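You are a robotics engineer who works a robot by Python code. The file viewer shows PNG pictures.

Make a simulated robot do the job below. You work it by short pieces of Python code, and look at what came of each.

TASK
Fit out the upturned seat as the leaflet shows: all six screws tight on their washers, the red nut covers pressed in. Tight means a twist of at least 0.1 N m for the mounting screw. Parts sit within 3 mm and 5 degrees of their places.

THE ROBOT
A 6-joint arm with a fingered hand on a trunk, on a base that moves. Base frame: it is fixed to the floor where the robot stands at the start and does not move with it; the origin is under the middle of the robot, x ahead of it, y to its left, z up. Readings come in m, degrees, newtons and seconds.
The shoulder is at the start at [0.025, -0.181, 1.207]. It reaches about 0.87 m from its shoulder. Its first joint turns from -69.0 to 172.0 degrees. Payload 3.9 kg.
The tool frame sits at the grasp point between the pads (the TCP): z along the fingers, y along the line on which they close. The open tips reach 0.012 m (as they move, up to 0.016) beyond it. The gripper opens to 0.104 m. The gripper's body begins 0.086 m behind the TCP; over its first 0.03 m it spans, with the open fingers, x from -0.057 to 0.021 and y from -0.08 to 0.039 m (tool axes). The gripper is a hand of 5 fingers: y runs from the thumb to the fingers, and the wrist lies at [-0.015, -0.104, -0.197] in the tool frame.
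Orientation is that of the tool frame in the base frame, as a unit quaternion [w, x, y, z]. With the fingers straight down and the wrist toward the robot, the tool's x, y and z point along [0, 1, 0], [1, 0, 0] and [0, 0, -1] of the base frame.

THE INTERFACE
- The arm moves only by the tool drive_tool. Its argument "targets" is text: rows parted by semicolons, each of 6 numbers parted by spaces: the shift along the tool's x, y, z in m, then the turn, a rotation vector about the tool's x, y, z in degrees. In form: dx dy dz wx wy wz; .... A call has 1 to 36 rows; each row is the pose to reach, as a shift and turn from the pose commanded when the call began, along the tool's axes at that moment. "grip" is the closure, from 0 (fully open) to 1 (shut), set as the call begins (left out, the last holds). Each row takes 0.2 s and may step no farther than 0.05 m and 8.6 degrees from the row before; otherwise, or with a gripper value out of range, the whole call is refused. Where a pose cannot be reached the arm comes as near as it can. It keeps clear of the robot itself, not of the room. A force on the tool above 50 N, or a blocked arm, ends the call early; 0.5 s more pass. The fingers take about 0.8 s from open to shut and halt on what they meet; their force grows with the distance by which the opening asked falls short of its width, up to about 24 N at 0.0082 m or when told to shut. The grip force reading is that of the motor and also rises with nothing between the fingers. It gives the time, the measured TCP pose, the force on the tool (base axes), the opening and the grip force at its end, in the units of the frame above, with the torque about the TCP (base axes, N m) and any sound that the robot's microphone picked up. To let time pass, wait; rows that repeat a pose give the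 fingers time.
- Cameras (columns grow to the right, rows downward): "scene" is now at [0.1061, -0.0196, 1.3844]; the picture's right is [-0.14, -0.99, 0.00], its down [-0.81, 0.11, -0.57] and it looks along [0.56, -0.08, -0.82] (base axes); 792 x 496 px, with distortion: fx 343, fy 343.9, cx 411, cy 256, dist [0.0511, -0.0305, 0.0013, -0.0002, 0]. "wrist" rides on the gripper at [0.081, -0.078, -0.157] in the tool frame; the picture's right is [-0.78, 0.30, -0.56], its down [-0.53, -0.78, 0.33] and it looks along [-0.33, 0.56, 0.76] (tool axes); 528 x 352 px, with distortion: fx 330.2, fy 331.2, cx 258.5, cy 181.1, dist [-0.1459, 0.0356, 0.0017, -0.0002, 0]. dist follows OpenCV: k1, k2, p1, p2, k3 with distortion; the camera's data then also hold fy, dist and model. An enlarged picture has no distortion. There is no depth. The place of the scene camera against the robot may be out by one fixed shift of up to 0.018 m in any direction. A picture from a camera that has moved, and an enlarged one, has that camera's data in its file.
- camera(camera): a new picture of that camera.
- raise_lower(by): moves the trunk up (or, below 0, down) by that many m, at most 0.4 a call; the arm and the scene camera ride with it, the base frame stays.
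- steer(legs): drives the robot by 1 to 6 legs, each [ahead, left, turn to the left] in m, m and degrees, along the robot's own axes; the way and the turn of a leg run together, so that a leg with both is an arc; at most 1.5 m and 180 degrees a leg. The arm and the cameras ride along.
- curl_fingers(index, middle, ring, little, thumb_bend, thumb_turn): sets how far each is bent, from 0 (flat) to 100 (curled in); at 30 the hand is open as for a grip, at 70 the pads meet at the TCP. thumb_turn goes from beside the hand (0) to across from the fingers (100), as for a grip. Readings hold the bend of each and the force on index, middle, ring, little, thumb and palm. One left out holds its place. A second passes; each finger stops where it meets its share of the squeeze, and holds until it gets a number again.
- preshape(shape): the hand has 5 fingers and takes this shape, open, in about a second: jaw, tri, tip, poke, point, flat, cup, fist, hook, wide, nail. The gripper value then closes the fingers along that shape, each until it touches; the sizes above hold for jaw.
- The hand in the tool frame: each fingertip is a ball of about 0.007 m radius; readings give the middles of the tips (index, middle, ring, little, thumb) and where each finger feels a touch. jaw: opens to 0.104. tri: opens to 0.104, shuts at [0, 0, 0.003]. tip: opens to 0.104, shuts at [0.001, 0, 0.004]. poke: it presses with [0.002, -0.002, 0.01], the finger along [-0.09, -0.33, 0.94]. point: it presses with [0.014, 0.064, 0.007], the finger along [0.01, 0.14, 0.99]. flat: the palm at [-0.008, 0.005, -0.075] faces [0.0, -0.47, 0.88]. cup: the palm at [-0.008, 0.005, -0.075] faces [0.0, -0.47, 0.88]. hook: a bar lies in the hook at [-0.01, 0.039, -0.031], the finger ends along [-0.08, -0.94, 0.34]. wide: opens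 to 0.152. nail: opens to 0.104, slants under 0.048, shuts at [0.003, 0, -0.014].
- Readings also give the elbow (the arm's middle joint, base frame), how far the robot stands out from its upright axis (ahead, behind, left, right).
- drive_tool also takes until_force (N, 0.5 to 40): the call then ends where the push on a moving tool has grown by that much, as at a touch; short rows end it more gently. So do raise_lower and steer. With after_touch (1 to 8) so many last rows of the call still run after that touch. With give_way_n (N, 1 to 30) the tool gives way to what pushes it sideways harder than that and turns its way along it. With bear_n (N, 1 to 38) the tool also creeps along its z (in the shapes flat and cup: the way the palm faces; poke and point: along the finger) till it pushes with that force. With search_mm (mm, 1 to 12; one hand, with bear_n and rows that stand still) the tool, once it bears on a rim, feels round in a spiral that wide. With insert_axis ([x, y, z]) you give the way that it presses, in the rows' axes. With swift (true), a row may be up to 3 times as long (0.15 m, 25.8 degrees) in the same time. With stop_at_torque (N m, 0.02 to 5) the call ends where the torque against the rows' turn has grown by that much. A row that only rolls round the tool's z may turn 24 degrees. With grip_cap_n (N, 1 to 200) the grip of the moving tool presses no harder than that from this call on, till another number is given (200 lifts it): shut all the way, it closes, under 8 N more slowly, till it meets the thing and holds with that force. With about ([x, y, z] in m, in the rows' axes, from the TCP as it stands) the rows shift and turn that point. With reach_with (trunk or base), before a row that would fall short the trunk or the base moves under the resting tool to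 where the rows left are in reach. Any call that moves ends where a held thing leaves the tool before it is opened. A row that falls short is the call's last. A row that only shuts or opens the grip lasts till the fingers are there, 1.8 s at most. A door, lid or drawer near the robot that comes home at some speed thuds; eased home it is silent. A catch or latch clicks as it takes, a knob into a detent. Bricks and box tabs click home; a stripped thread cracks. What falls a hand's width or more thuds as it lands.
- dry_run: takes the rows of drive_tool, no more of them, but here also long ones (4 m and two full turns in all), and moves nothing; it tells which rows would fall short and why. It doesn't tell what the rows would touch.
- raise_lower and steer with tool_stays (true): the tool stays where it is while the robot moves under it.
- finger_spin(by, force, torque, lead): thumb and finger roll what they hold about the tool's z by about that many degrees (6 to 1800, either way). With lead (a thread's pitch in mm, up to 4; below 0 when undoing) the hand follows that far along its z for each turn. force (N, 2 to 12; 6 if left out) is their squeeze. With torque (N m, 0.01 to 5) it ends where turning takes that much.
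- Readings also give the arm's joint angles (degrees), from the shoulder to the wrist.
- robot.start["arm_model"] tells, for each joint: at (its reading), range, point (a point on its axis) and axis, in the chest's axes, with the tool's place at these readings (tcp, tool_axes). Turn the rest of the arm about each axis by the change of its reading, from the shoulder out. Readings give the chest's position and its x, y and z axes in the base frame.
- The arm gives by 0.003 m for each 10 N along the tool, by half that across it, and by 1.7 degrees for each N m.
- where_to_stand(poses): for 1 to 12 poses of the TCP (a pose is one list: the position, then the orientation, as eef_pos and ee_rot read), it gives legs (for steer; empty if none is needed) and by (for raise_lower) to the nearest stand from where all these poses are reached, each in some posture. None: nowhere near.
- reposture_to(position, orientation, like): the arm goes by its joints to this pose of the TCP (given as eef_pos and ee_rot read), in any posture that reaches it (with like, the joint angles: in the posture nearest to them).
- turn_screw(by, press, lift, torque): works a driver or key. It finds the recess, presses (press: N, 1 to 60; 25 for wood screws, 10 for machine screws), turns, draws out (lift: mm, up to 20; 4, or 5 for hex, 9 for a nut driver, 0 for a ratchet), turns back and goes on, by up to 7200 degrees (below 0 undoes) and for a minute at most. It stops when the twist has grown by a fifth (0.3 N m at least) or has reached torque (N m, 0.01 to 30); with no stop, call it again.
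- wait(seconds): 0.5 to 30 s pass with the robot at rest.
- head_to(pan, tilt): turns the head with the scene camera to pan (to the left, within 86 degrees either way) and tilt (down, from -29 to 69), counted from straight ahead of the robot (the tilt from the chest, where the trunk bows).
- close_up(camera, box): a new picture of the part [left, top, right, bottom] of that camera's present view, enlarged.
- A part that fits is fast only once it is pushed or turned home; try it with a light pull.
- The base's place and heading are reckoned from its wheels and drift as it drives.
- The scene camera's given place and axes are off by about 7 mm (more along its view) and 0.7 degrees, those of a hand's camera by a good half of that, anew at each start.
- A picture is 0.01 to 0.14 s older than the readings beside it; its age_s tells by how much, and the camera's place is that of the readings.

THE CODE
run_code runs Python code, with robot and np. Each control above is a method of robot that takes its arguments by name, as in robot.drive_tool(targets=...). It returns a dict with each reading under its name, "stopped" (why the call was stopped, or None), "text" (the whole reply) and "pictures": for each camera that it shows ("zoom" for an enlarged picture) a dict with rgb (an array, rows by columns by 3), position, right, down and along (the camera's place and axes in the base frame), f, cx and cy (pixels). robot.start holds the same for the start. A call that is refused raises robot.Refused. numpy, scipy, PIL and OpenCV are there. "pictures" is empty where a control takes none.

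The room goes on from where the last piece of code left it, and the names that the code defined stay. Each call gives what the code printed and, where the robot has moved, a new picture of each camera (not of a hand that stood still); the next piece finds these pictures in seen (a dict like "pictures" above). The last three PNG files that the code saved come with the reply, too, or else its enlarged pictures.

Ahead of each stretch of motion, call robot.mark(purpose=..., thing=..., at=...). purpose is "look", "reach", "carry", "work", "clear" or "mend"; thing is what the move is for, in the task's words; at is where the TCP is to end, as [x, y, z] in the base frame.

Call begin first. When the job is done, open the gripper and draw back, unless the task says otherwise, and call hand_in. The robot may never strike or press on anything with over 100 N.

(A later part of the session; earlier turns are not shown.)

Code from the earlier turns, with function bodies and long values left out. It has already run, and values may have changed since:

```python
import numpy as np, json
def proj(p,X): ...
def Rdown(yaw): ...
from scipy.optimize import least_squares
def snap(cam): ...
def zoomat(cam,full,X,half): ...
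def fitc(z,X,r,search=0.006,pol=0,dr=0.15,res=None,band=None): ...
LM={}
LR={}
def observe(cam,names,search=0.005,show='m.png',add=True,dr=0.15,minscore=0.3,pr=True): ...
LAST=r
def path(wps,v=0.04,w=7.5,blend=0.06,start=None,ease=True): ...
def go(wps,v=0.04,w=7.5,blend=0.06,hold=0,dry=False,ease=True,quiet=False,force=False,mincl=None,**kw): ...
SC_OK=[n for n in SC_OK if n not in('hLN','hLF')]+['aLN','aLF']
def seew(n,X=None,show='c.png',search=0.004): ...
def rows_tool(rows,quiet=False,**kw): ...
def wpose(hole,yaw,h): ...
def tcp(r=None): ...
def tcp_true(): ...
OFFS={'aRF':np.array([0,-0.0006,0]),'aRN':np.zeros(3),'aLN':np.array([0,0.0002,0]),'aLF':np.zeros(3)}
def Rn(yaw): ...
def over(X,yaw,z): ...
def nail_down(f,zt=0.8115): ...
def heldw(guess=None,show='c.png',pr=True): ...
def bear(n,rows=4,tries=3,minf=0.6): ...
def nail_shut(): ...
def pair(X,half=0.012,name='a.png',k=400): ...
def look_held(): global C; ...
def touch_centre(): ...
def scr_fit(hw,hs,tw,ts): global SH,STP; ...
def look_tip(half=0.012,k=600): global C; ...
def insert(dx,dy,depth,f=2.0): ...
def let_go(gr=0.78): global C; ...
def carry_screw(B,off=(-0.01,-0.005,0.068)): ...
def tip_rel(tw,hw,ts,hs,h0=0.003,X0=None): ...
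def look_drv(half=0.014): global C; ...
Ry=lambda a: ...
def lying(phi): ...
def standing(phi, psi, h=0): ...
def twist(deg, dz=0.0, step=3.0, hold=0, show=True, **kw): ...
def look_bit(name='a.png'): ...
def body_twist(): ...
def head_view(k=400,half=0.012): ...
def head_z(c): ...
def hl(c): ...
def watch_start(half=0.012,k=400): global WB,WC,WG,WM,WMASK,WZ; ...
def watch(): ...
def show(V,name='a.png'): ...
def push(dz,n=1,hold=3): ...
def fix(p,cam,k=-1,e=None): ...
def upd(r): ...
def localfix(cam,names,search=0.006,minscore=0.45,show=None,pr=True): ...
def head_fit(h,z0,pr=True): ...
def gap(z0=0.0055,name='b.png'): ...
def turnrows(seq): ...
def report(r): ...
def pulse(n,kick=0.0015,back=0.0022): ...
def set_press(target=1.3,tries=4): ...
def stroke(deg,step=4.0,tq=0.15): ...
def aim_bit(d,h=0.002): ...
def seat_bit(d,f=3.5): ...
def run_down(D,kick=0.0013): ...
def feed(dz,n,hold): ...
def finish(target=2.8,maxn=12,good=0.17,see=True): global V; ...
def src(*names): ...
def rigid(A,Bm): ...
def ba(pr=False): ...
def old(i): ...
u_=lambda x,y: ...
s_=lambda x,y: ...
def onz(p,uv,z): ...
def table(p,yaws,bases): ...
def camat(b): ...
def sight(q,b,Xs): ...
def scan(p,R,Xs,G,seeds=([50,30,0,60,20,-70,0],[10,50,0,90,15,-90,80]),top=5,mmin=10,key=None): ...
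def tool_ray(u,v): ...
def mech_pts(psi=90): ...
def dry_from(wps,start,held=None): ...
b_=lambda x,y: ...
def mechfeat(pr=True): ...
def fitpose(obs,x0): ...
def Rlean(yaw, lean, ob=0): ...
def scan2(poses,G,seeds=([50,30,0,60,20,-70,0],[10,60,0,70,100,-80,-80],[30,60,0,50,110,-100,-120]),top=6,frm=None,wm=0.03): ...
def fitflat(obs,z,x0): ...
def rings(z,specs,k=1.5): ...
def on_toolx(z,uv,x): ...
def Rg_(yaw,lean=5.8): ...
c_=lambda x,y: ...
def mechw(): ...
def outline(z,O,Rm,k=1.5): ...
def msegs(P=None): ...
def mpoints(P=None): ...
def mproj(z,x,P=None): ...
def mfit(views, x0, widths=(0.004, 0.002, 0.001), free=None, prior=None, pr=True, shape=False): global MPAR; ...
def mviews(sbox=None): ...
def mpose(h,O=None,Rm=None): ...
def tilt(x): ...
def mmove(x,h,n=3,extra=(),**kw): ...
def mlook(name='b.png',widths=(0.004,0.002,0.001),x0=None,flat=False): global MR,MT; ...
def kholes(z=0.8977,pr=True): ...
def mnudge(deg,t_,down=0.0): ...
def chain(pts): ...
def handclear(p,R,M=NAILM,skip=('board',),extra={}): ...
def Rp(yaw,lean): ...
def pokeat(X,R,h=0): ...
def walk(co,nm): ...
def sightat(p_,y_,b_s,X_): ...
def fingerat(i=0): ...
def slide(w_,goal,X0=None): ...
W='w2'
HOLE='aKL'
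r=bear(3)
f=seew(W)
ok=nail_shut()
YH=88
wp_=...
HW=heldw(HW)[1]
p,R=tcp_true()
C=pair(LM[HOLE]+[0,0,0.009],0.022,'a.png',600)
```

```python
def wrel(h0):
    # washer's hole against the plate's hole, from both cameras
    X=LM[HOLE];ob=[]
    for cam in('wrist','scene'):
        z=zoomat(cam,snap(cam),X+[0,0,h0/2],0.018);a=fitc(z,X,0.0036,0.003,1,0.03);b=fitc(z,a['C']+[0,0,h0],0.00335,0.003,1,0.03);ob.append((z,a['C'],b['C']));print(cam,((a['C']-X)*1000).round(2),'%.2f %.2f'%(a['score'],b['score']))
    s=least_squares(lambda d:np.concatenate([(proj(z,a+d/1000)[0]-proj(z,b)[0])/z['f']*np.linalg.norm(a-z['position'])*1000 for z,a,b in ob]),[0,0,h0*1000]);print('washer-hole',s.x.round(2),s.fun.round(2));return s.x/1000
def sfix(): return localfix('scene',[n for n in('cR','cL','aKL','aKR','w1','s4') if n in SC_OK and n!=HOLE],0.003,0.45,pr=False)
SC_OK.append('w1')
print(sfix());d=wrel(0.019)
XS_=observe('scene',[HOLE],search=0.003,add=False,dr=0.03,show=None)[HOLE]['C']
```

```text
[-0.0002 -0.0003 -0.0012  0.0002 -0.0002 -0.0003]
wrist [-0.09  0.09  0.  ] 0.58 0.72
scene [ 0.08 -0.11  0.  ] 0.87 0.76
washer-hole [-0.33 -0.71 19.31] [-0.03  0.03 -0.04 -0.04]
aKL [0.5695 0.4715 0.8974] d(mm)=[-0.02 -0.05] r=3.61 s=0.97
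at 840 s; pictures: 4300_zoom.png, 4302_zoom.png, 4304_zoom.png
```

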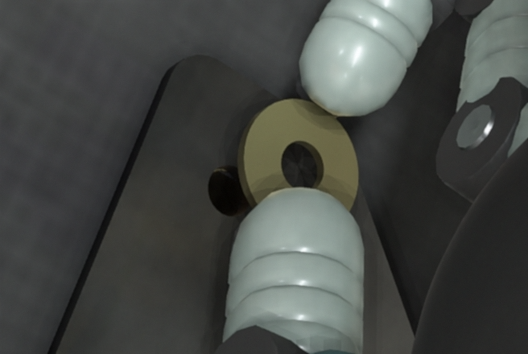

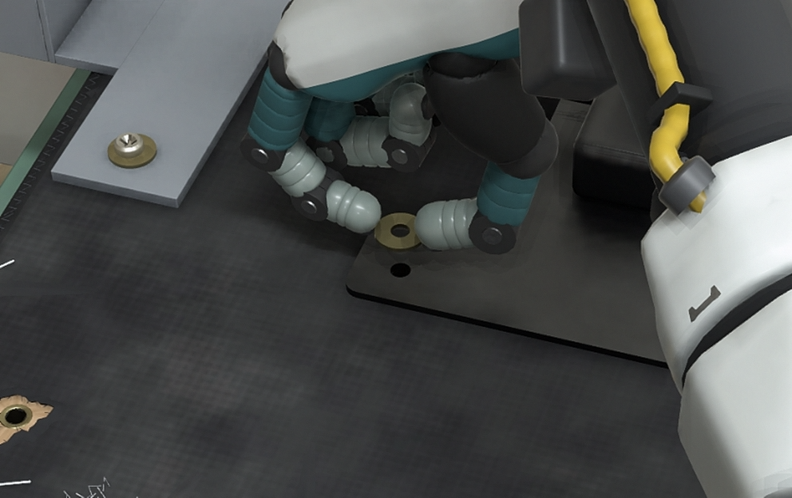

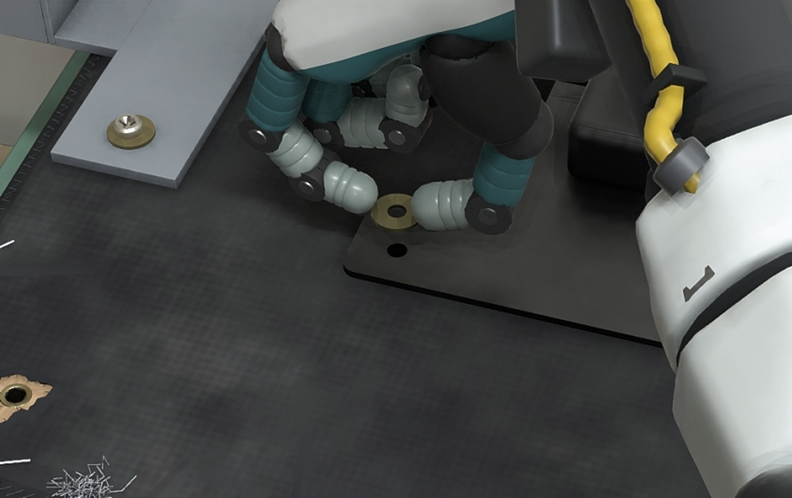

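```python
OFFS['aKL']=np.array([0.00015,0,0]);OFFS['aKR']=np.array([-0.0001,0,0])
def wlower(d):
    p,R=tcp();v=R.T@(OFFS[HOLE]+[0,0,0.003]-d)
    rows_tool([v*np.array([a,a,b]) for a,b in[(0.4,0.2),(0.8,0.5),(1,0.78),(1,0.94),(1,1)]],until_force=2,quiet=True);return bear(1.5)
def wnow(z=0.002,name='a.png'):
    sfix();X=LM[HOLE]+[0,0,z];zz=zoomat('scene',snap('scene'),X,0.014);f=fitc(zz,X,0.00335,0.003,1,0.04);g=fitc(zz,X,0.009,0.003,0,0.02)
    e=f['C']-X-OFFS[HOLE];print('washer - target: hole',(e*1000).round(2),'s %.2f'%f['score'],'rim',((g['C']-X-OFFS[HOLE])*1000).round(2),'s %.2f'%g['score'])
    global C
    C=pair(X,0.012,name,600);return e
wlower(d);e=wnow()
```

```text
t=843.4 p=[0.5735 0.4723 0.8892] yaw=87.82 tilt=[ 0.01 -0.21] F=[-1.4, -0.1, 2.8] T=[0.01, 0.01, 0.01] w=0.0116 gf=5.1 ff=[8.6, 0.0, 0.1, 0.0, 6.3, 0.0] q=[56, 6, 0, 44, 34, -78, -57] cz=1.272 stop=None
   > mean force: [-0.41, 0.21, 2.2]
   > touch: [[0.0034, 0.0095, -0.0072], -, -, -, [0.0042, -0.0097, -0.0084]]
   > joints allow a turn about the tool's z of: [130.0, -10.0]
   > stops so far: 1
washer - target: hole [ 0.34 -0.66  0.  ] s 0.73 rim [ 0.29 -0.61  0.  ] s 0.52
at 843 s; pictures: scene, wrist, a.png
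```

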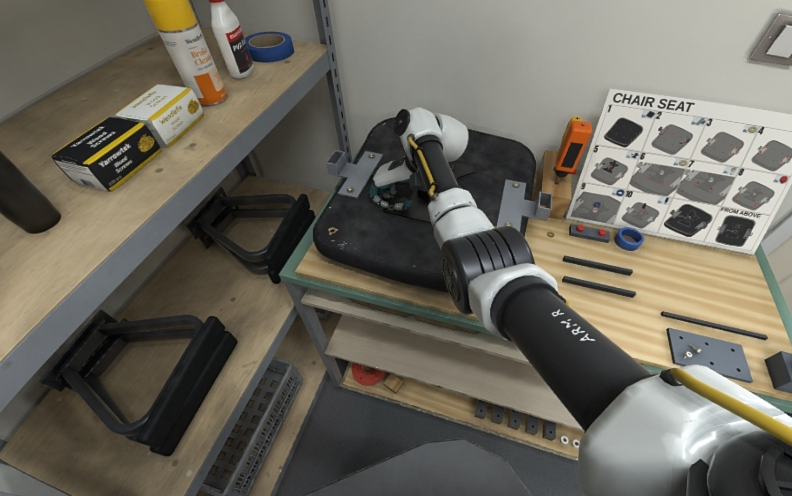

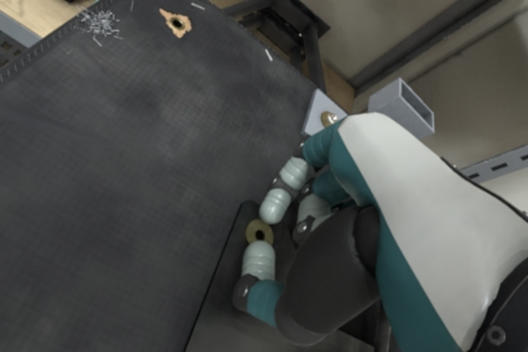

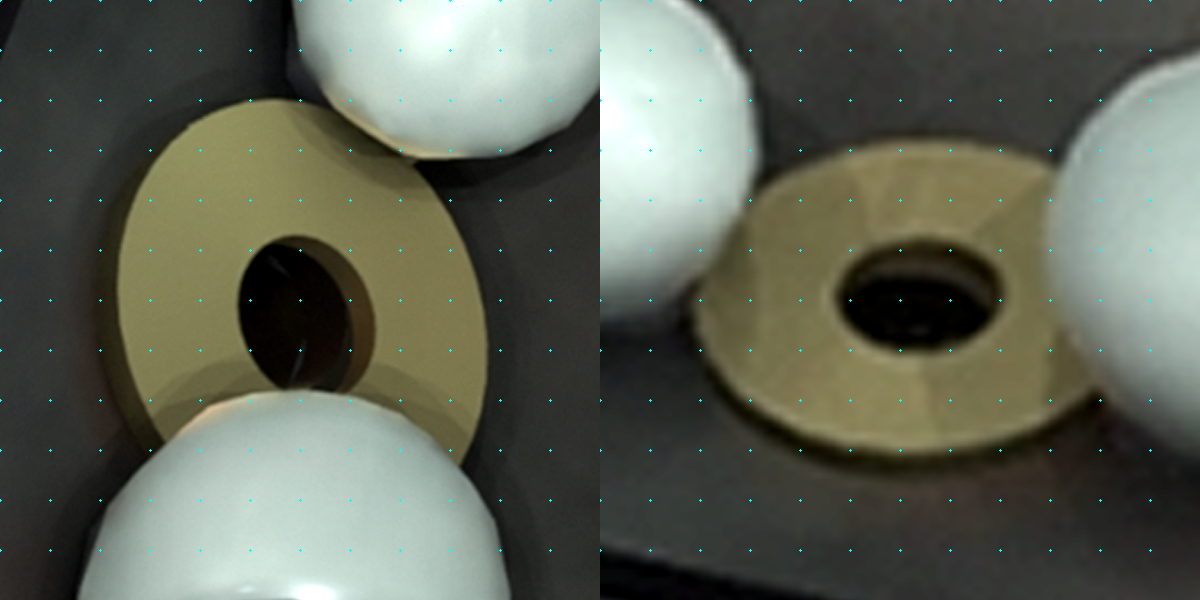

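```python
def wmove(e,gain=1.0,up=0.0005):
    p,R=tcp();v=R.T@np.array([-e[0]*gain,-e[1]*gain,up]);r=rows_tool([v*np.array([0.5,0.5,1]),v,v],quiet=True);print(r['mean force']);return wnow()
e=wmove(e)
```

```text
Traceback (most recent call last):
  File "code326", line 3, in <module>
    e=wmove(e)
  File "code326", line 2, in wmove
    p,R=tcp();v=R.T@np.array([-e[0]*gain,-e[1]*gain,up]);r=rows_tool([v*np.array([0.5,0.5,1]),v,v],quiet=True);print(r['mean force']);return wnow()
                                                                                                                     ~^^^^^^^^^^^^^^
KeyError: 'mean force'
at 845 s; pictures: scene, wrist
```

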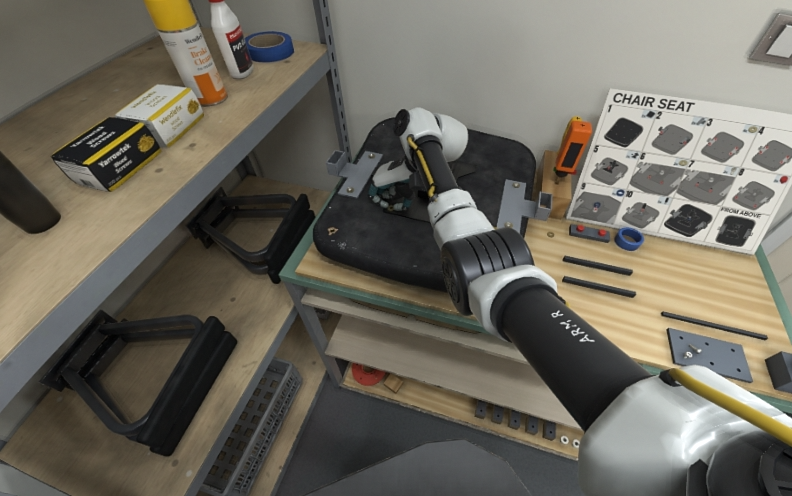

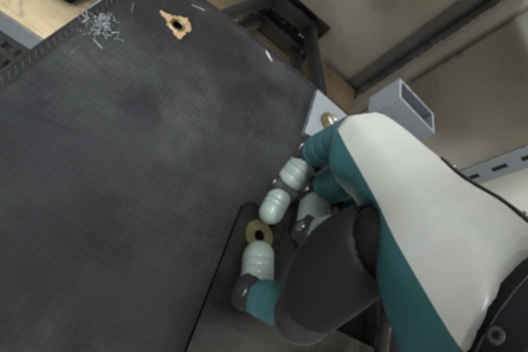

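```python
def wmove(e,gain=1.0,up=0.0005):
    p,R=tcp();v=R.T@np.array([-e[0]*gain,-e[1]*gain,up]);r=rows_tool([v*np.array([0.5,0.5,1]),v,v],quiet=True);print(r['force'],r['finger forces']);return wnow()
print(LAST['force'],LAST['finger forces']);e=wnow()
```

```text
[-0.6, 0.9, 1.7] [3.7, 0.0, 0.0, 0.0, 3.1, 0.0]
washer - target: hole [-0.54 -0.17  0.  ] s 0.76 rim [-0.64 -0.05  0.  ] s 0.49
at 845 s; pictures: a.png
```

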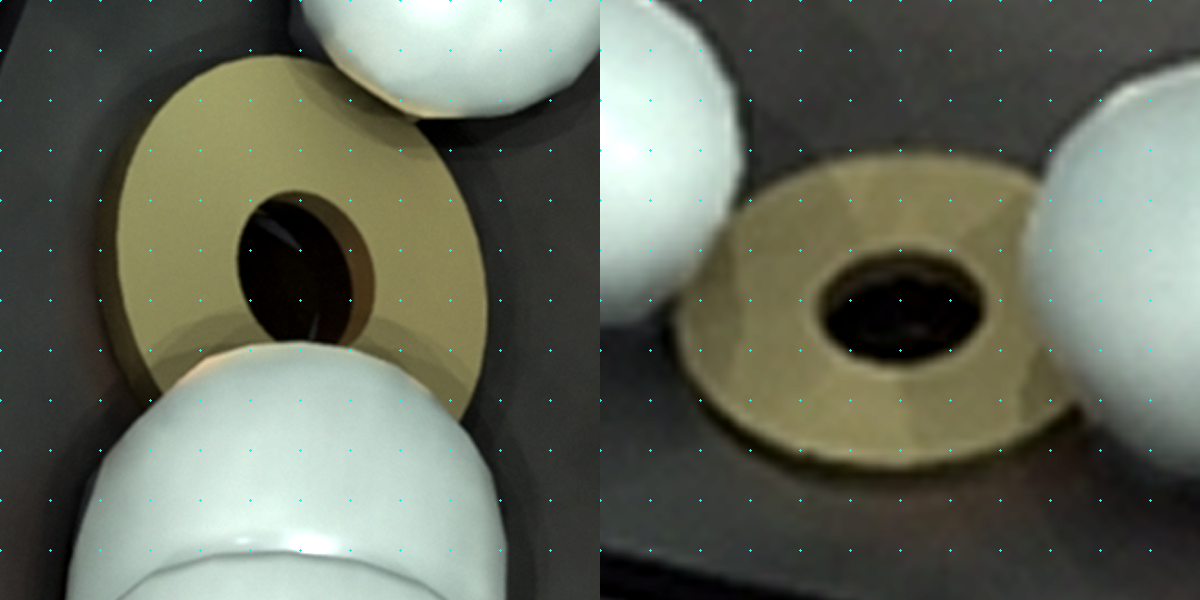

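```python
def wrelease(up=0.03):
    p,R=tcp();robot.mark(purpose='clear',thing='washer, left on its hole',at=(p+[0,0,up]).tolist())
    rows_tool([[0,0,0]]*3,grip=0.735,quiet=True);rows_tool([[0,0,-0.006],[0,0,-0.018],[0,0,-up]],quiet=True)
    e=wnow(0.0018);n='v'+HOLE[1:];LM[n]=LM[HOLE]+OFFS[HOLE]+e+[0,0,0.0018];LR[n]=(0.00335,0)
    if HOLE in SC_OK: SC_OK.remove(HOLE)
    SC_OK.append(n)
wrelease()
```

```text
washer - target: hole [-0.82 -0.4   0.  ] s 0.79 rim [-0.84 -0.39  0.  ] s 0.92
at 847 s; pictures: scene, wrist, a.png
```

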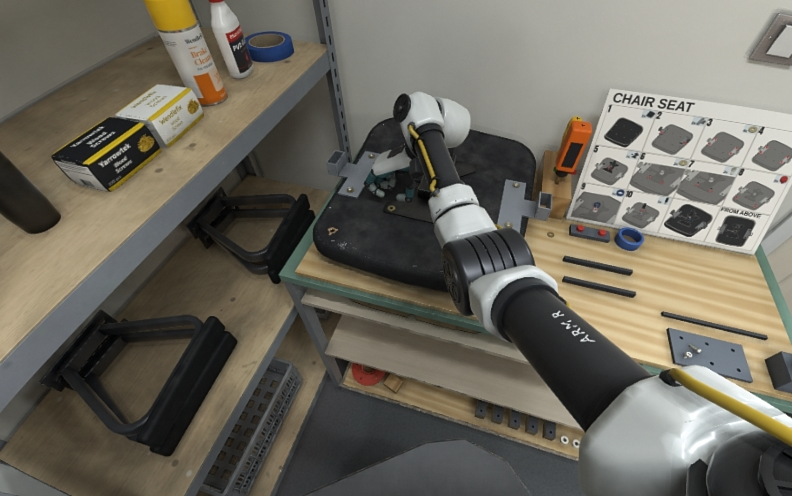

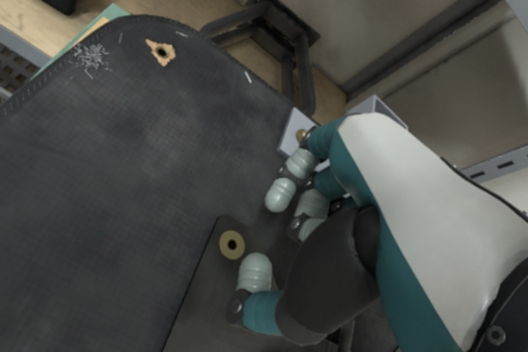

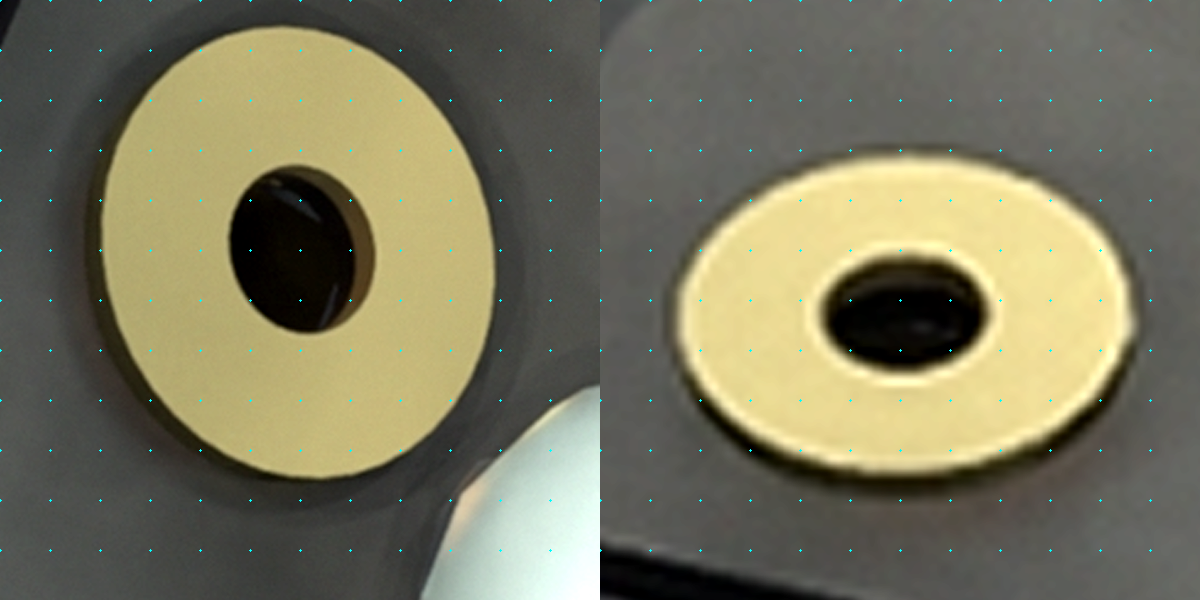

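```python
W='w1';YW=19;HOLE='aKR';p,R=tcp()
robot.mark(purpose='reach',thing='washer for the mechanism, right hole',at=over(LM[W],YW,0.8085).tolist())
wp_=[(p+[-0.01,-0.04,0.03],Rdown(85)),(np.r_[0.585,0.24,0.975],Rdown(55)),(np.r_[0.655,0.075,0.965],Rn(22)),(over(LM[W],YW,0.87)+[-0.003,-0.003,0],Rn(YW)),(over(LM[W],YW,0.826)+[-0.001,0,0],Rn(YW))]
cl_=min(handclear(p_,R_) for p_,R_ in path(wp_,v=0.01,w=3,blend=0.04));print(cl_);assert cl_[0]>0.004
go(wp_,blend=0.04,mincl=0.005)
localfix('wrist',['w1'],0.006,0.4)
f=seew(W);print(LAST['fingertips'],LAST['grip_width'])
```

```text
(np.float64(0.006504002827981144), 'palm', 'sockR')
t=850.6 p=[0.6733 0.0884 0.8255] yaw=19.03 tilt=[0.92 0.53] F=[-0.4, 0.0, 0.1] T=[-0.02, 0.0, 0.03] w=0.0278 gf=0.0 ff=[0.0, 0.1, 0.0, 0.0, 0.0, 0.1] q=[22, 40, 0, 64, 36, -52, 1] cz=1.273 stop=None
   > joints allow a turn about the tool's z of: [90.0, -30.0]
   > stops so far: 1
localfix wrist ['w1'] e/sig [-1.3  0.2 -0.8 -0.3 -1.3  0.1] max res 0.3
washer [0.6711 0.0911 0.8172] r 9.03 s 0.60 hole d [0.03 0.   0.  ] r 3.37 s 0.85 in tool [ 4.54 -0.55  8.45]
[[0.0029, 0.0202, -0.0124], [-0.0092, -0.0034, -0.0483], [-0.025, -0.0073, -0.0557], [-0.036, -0.0079, -0.0624], [0.0017, -0.0217, -0.0152]] 0.0278
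at 851 s; pictures: scene, wrist, c.png
```

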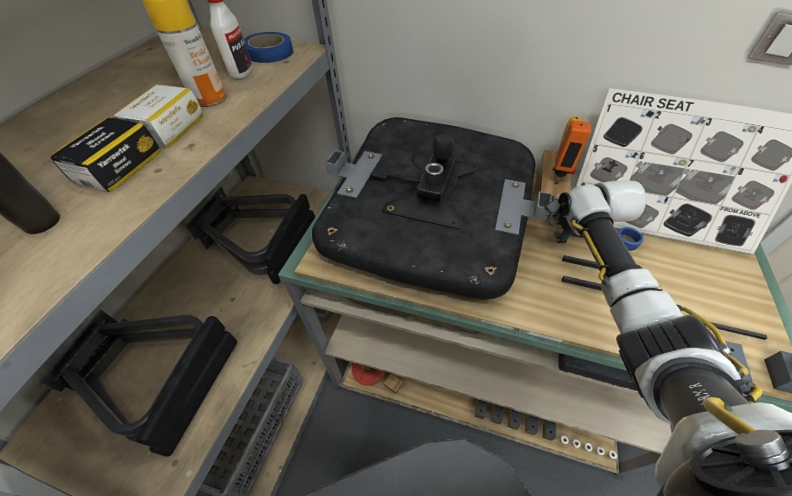

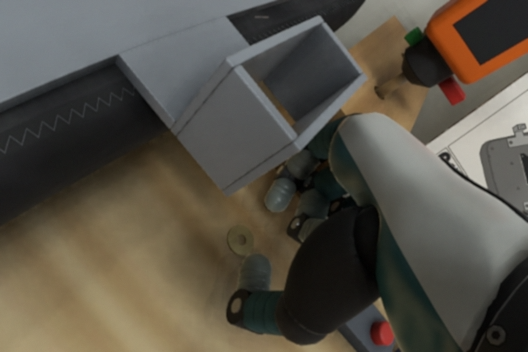

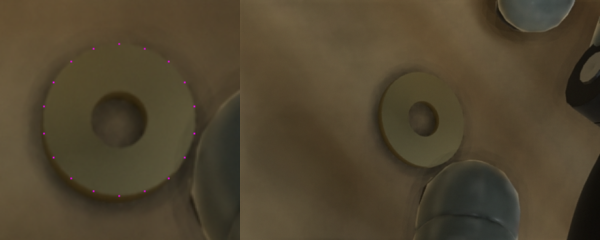

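```python
nail_down(f);r=bear(3);T_=r.get('touch');print(T_);f=seew(W)
if T_ and T_[0] is not None and T_[4] is not None and T_[0][2]>-0.012:
    ok=nail_shut();print(ok);HW=heldw()[1]
```

```text
t=852.8 p=[0.6741 0.0919 0.8074] yaw=19.12 tilt=[1.02 0.54] F=[0.1, 0.8, 2.4] T=[0.01, -0.06, 0.0] w=0.0282 gf=0.3 ff=[2.1, 0.0, 0.0, 0.0, 0.4, 0.0] q=[23, 38, 0, 60, 35, -50, -1] cz=1.273 stop=None
   > mean force: [0.21, -0.06, 1.38]
   > touch: [[0.0063, 0.0171, -0.005], -, -, -, -]
   > joints allow a turn about the tool's z of: [80.0, -30.0]
   > stops so far: 1
t=853.8 p=[0.6726 0.0913 0.8071] yaw=18.99 tilt=[0.83 0.56] F=[-1.3, 0.8, 4.0] T=[-0.09, 0.09, -0.02] w=0.0271 gf=0.1 ff=[0.0, 0.1, 0.0, 0.1, 3.6, 0.0] q=[24, 38, 0, 60, 35, -50, -1] cz=1.273 stop=None
   > mean force: [-0.59, 0.88, 3.95]
   > touch: [-, -, -, -, [-0.0001, -0.023, -0.007]]
   > joints allow a turn about the tool's z of: [80.0, -30.0]
   > stops so far: 1
[None, None, None, None, [-0.0001, -0.023, -0.007]]
washer [0.6703 0.0929 0.8172] r 8.97 s 0.78 hole d [0.02 0.02 0.  ] r 3.34 s 0.97 in tool [  2.32  -1.48 -10.15]
at 854 s; pictures: scene, wrist, c.png
```

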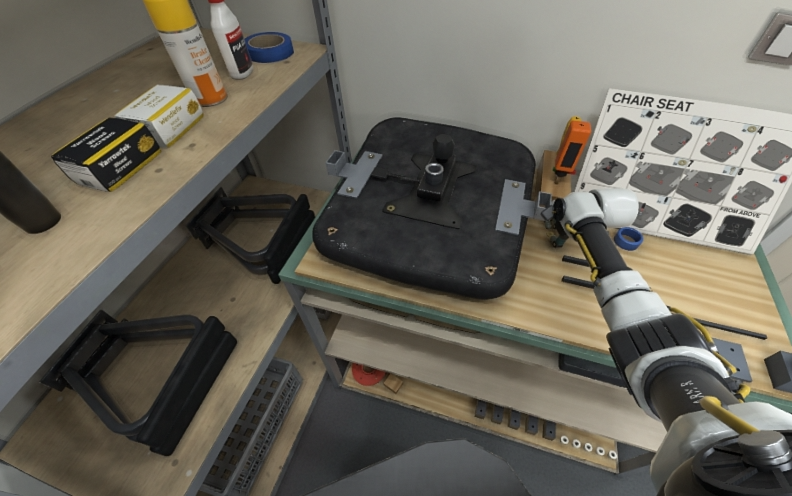

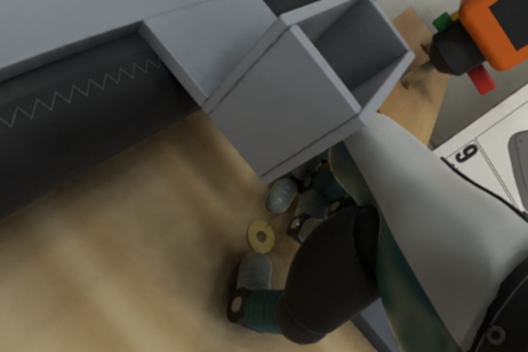

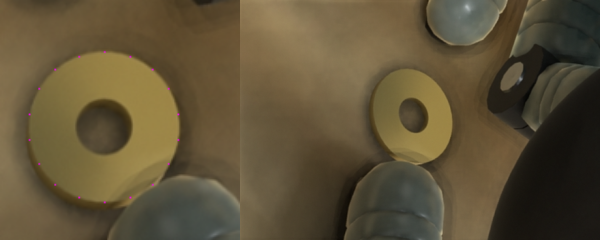

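```python
ok=nail_shut();print(ok);HW=heldw()[1]
YH=82
wp_=[(np.r_[0.662,0.08,0.88],Rn(19)),(np.r_[0.645,0.07,0.97],Rn(28)),(np.r_[0.585,0.22,0.975],Rdown(62)),(wpose(HOLE,YH,0.05)+[-0.004,-0.015,0],Rdown(YH)),(wpose(HOLE,YH,0.016),Rdown(YH))]
print(min(handclear(p_,R_) for p_,R_ in path(wp_,v=0.01,w=3,blend=0.04)))
```

```text
t=855.6 p=[0.6728 0.0921 0.8081] yaw=19.03 tilt=[1.05 0.53] F=[-1.6, -1.0, 3.9] T=[0.02, 0.0, 0.0] w=0.0113 gf=4.8 ff=[8.0, 0.0, 0.1, 0.1, 7.1, 0.1] q=[23, 38, 0, 60, 35, -50, -1] cz=1.273 stop=None
   > mean force: [-0.27, -0.33, 2.92]
   > touch: [[0.0025, 0.0065, -0.0073], -, -, -, [0.0004, -0.0122, -0.0078]]
   > joints allow a turn about the tool's z of: [80.0, -30.0]
   > stops so far: 1
t=857.0 p=[0.6703 0.0904 0.8346] yaw=19.09 tilt=[0.93 0.36] F=[-0.6, 1.9, 0.1] T=[-0.01, 0.01, 0.04] w=0.0101 gf=5.3 ff=[5.6, 0.0, 0.1, 0.0, 5.7, 0.1] q=[21, 40, 0, 67, 35, -54, 3] cz=1.273 stop=None
   > touch: [[0.0007, 0.0051, -0.0072], -, -, -, [-0.0012, -0.0117, -0.0072]]
   > joints allow a turn about the tool's z of: [90.0, -40.0]
   > stops so far: 1
True
held washer rim [ 2.89 -3.24 -8.32] r 9.09 s 0.33 hole [ 2.92 -3.2  -8.32] r 3.43 s 0.62
(np.float64(0.005430132206570664), 'palm', 'sockR')
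at 857 s; pictures: scene, wrist, c.png
```

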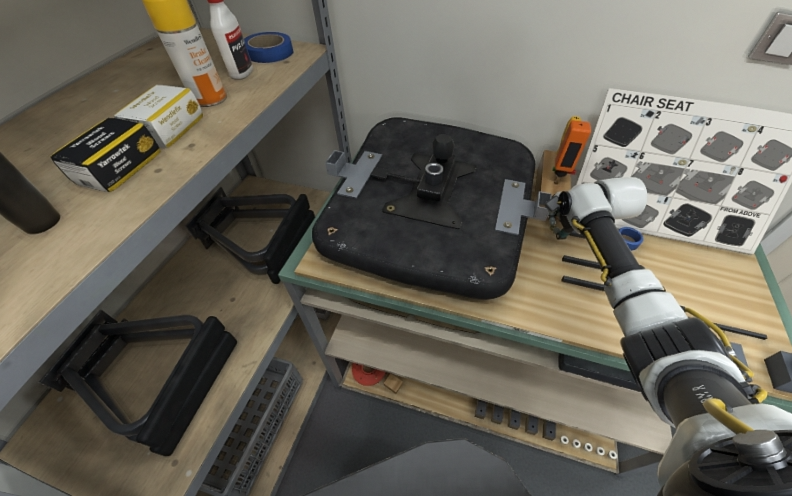

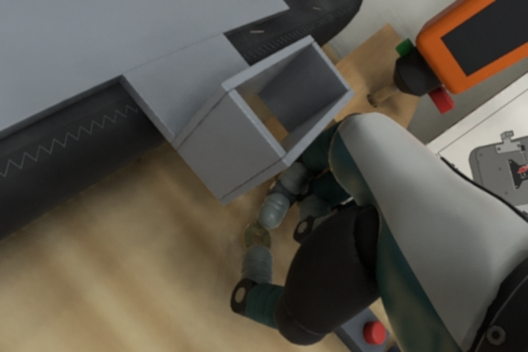

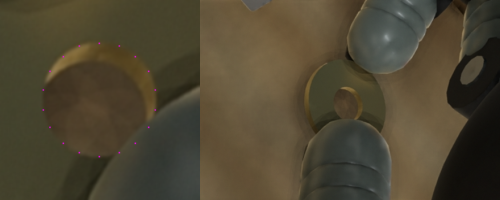

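```python
robot.mark(purpose='carry',thing='washer onto the mechanism, right hole',at=wpose(HOLE,YH,0).tolist())
SC_OK.remove('w1')
go(wp_,blend=0.04,mincl=0.005)
print(sfix());localfix('wrist',[HOLE,'vKL'],0.007,0.5,show='m.png')
HW=heldw(HW)[1];p,R=tcp_true();print('washer-hole',(p+R@HW-LM[HOLE])*1000)
d=wrel((p+R@HW-LM[HOLE])[2]);C=pair(LM[HOLE]+[0,0,0.009],0.022,'a.png',600)
print(observe('scene',[HOLE],search=0.003,add=False,dr=0.03,show=None).keys())
```

```text
t=859.9 p=[0.5711 0.3255 0.9067] yaw=81.94 tilt=[0.11 0.05] F=[0.5, -0.5, 0.3] T=[0.03, -0.04, -0.03] w=0.0119 gf=2.5 ff=[2.3, 0.0, 0.0, 0.0, 2.3, 0.1] q=[36, 23, 0, 78, 48, -88, -46] cz=1.272 stop=None
   > touch: [[0.0006, 0.0046, -0.0077], -, -, -, [0.0037, -0.0122, -0.0081]]
   > joints allow a turn about the tool's z of: [180.0, -40.0]
   > stops so far: 1
[-0.0002 -0.0002 -0.001   0.0002 -0.0002 -0.0002]
localfix wrist ['aKR', 'vKL'] e/sig [-0.1  0.9  0.4 -1.  -1.5  0.1] max res 0.7
held washer rim [ 2.64 -3.65 -8.3 ] r 9.15 s 0.48 hole [ 2.68 -3.6  -8.3 ] r 3.41 s 0.94
washer-hole [ 1.4985  0.0619 17.4169]
wrist [0.01 0.15 0.  ] 0.58 0.83
scene [ 0.11 -0.08  0.  ] 0.87 0.74
washer-hole [ 0.69 -0.72 18.74] [-0.04  0.02 -0.02 -0.04]
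aKR [0.5655 0.3214 0.8974] d(mm)=[ 0.08 -0.1 ] r=3.58 s=0.97
dict_keys(['aKR'])
at 860 s; pictures: scene, wrist, m.png, c.png, a.png
```

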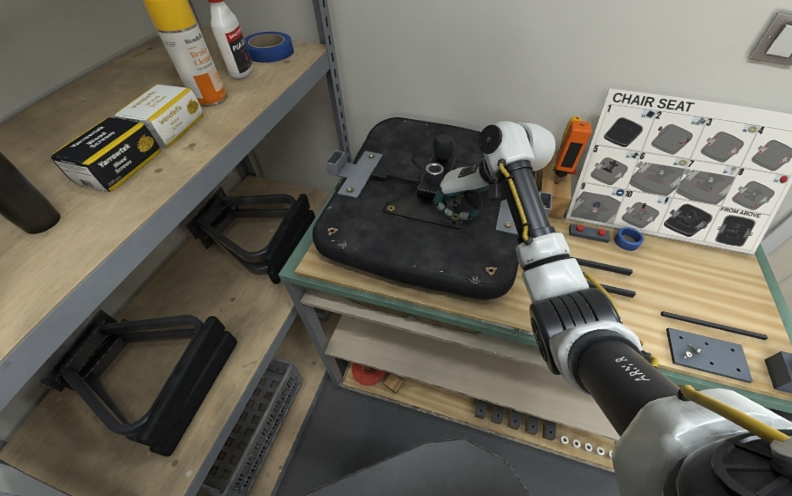

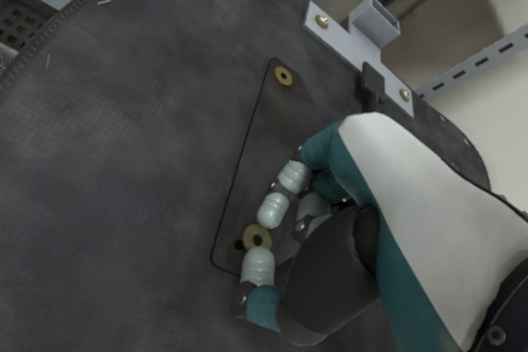

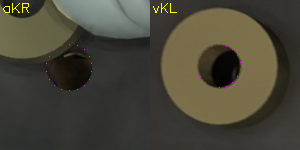

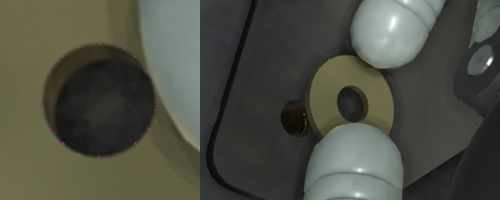

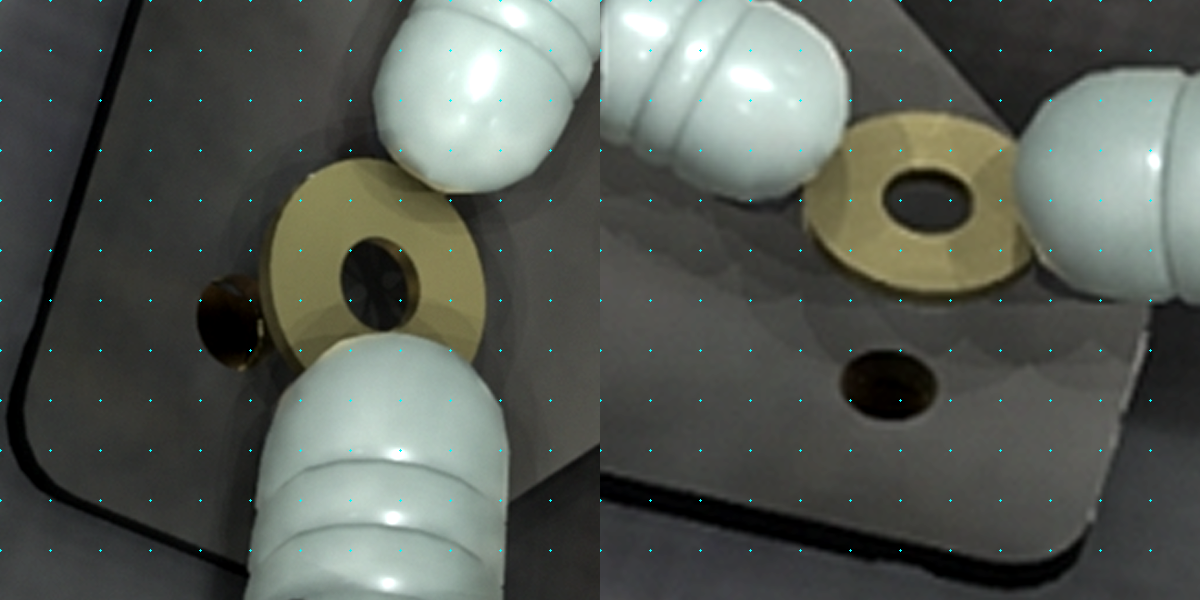

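```python
wlower(d);e=wnow(0.0022)
```

```text
t=862.2 p=[0.5694 0.3252 0.8891] yaw=81.92 tilt=[0.18 0.07] F=[-0.2, -0.6, 1.7] T=[0.05, -0.01, -0.02] w=0.0121 gf=2.7 ff=[4.4, 0.0, 0.0, 0.0, 3.4, 0.1] q=[35, 23, 0, 76, 48, -86, -47] cz=1.272 stop=None
   > mean force: [-0.1, -0.12, 1.57]
   > touch: [[0.0023, 0.0067, -0.0079], -, -, -, [0.0032, -0.0134, -0.0082]]
   > joints allow a turn about the tool's z of: [170.0, -40.0]
   > stops so far: 1
washer - target: hole [-0.65 -0.93  0.  ] s 0.65 rim [-0.66 -0.93  0.  ] s 0.56
at 862 s; pictures: scene, wrist, a.png
```

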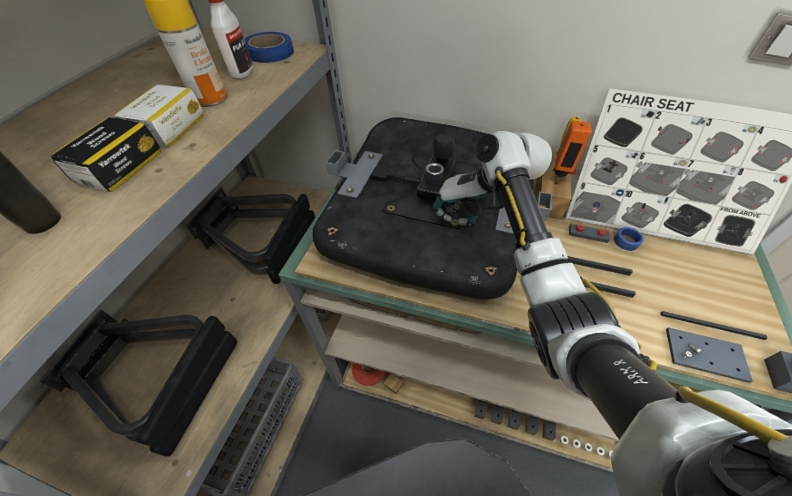

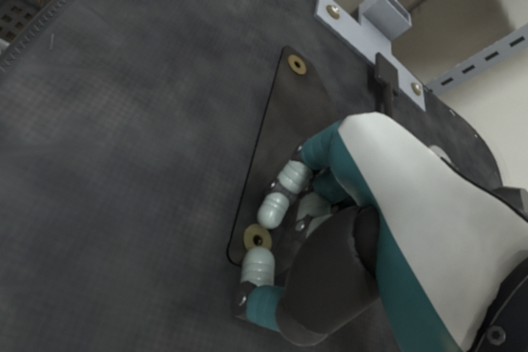

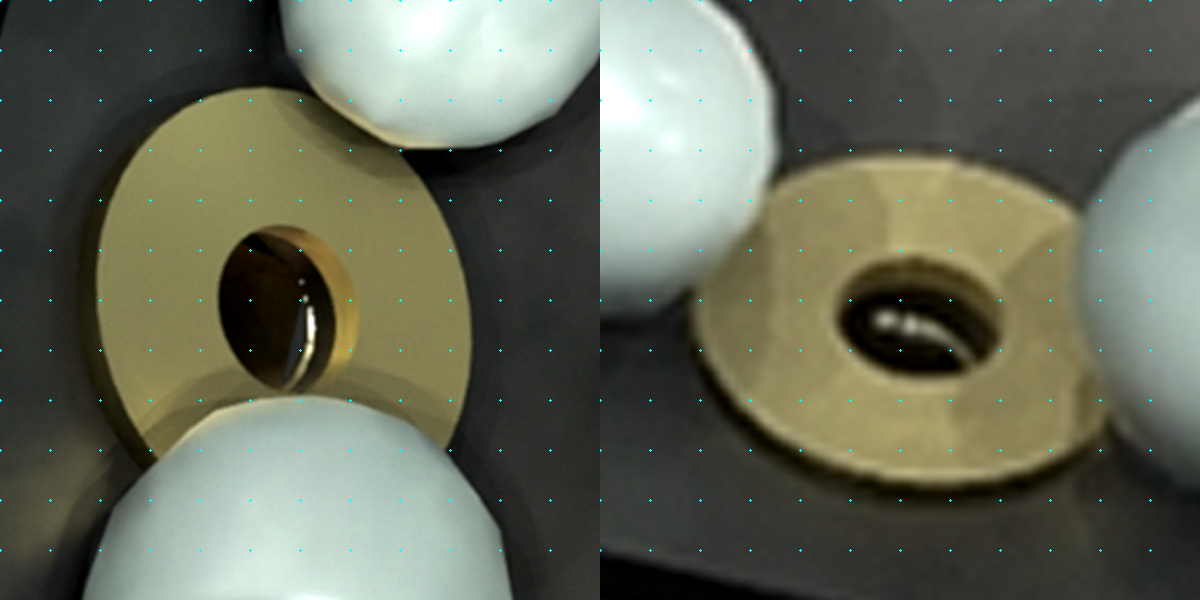

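```python
e=wmove(e+[-0.0002,-0.0001,0],up=0.0003)
```

```text
[-0.1, -0.9, 3.3] [8.3, 0.1, 0.0, 0.0, 5.7, 0.0]
washer - target: hole [0.51 0.82 0.  ] s 0.70 rim [0.45 0.92 0.  ] s 0.54
at 863 s; pictures: scene, wrist, a.png
```

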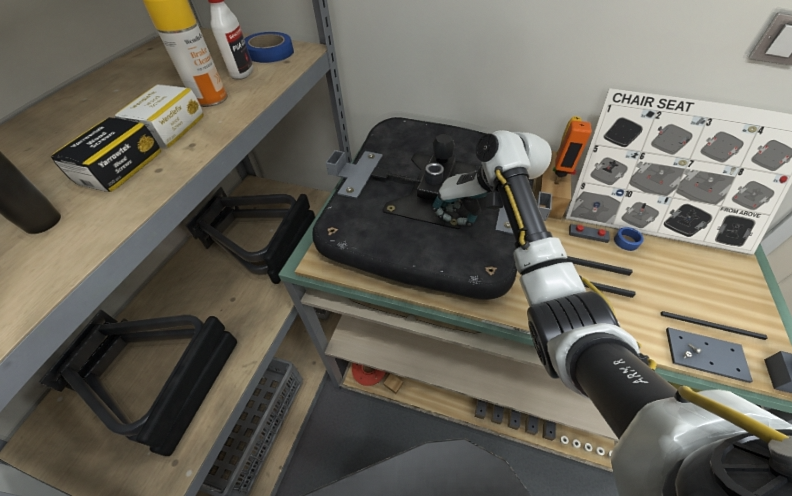

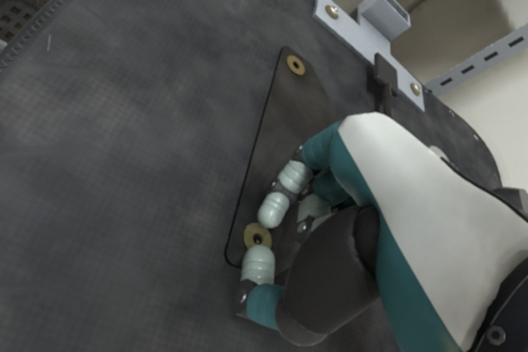

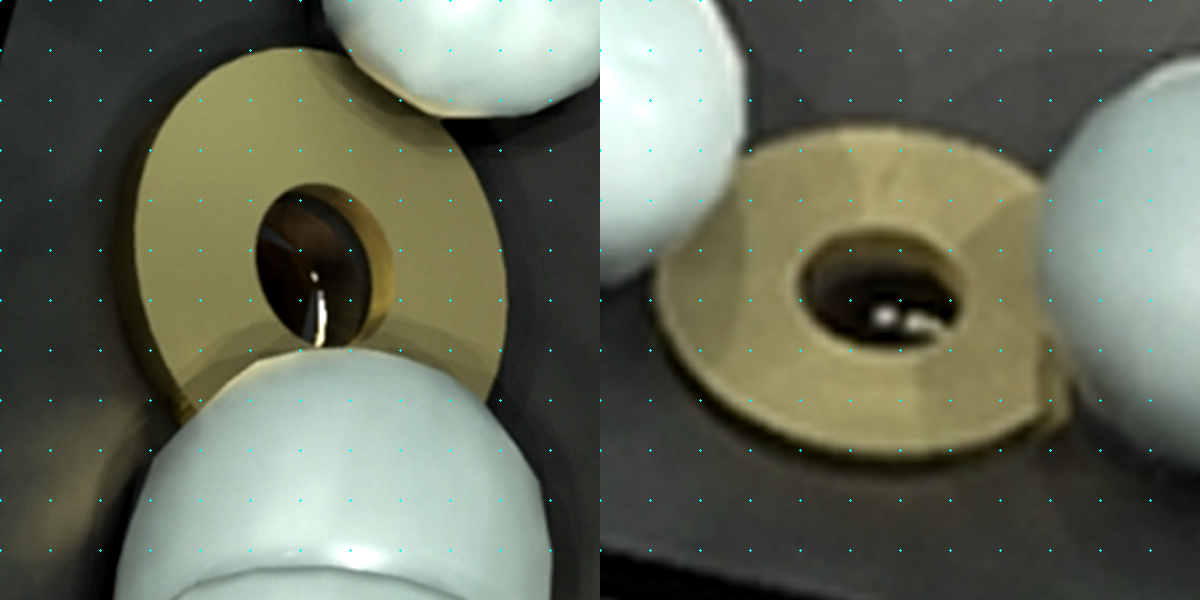

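```python
e=wmove(np.array([0.0001,0.0005,0]),up=0.0004)
if np.linalg.norm(e[:2]-[0.00025,0.0002])<0.0006: wrelease()
```

```text
[0.5, -0.4, 2.6] [8.2, 0.1, 0.0, 0.0, 5.6, 0.0]
washer - target: hole [0.31 0.93 0.  ] s 0.72 rim [0.26 1.   0.  ] s 0.53
at 864 s; pictures: scene, wrist, a.png
```

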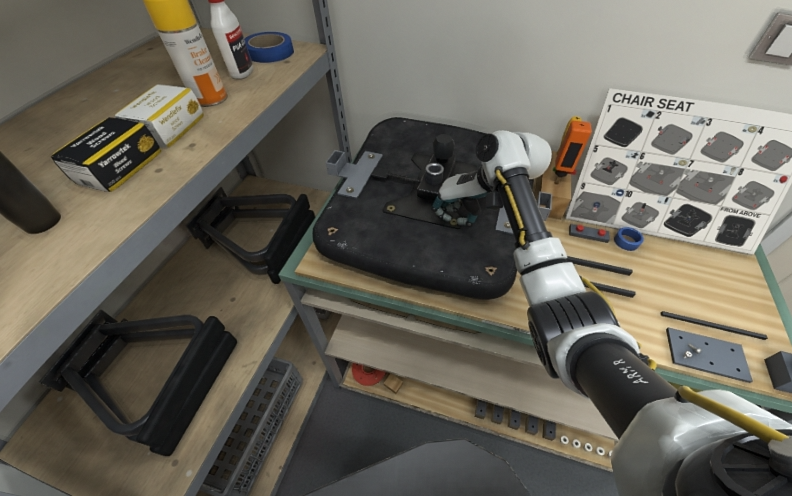

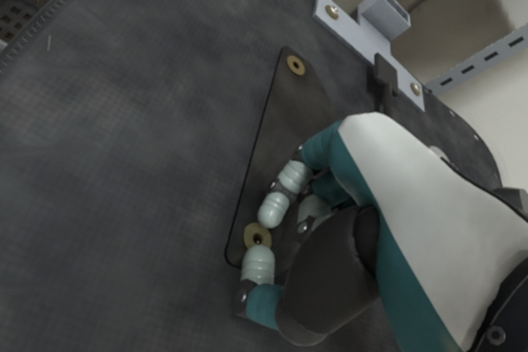

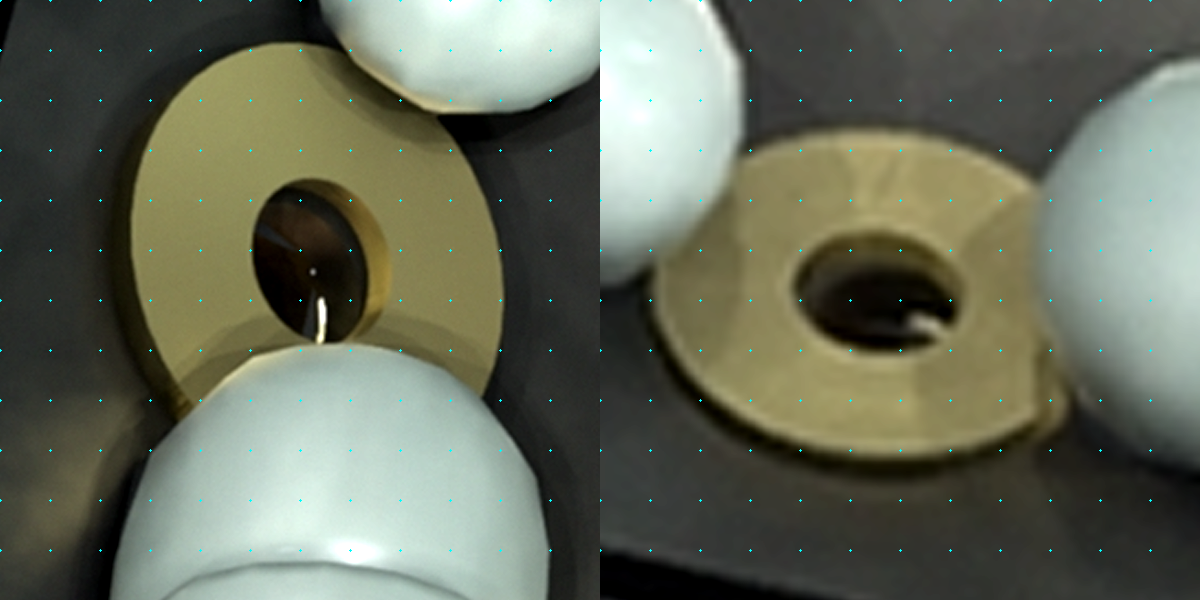

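```python
e=wmove(np.array([0.0,0.0006,0]),up=0.0003)
if np.linalg.norm(e[:2]-[0.00025,0.0002])<0.0007: wrelease()
```

```text
[0.2, -0.3, 0.9] [6.0, 0.0, 0.0, 0.0, 5.2, 0.0]
washer - target: hole [0.61 0.72 0.  ] s 0.71 rim [0.59 0.86 0.  ] s 0.54
washer - target: hole [0.62 0.1  0.  ] s 0.72 rim [0.57 0.11 0.  ] s 0.88
at 867 s; pictures: scene, wrist, a.png
```

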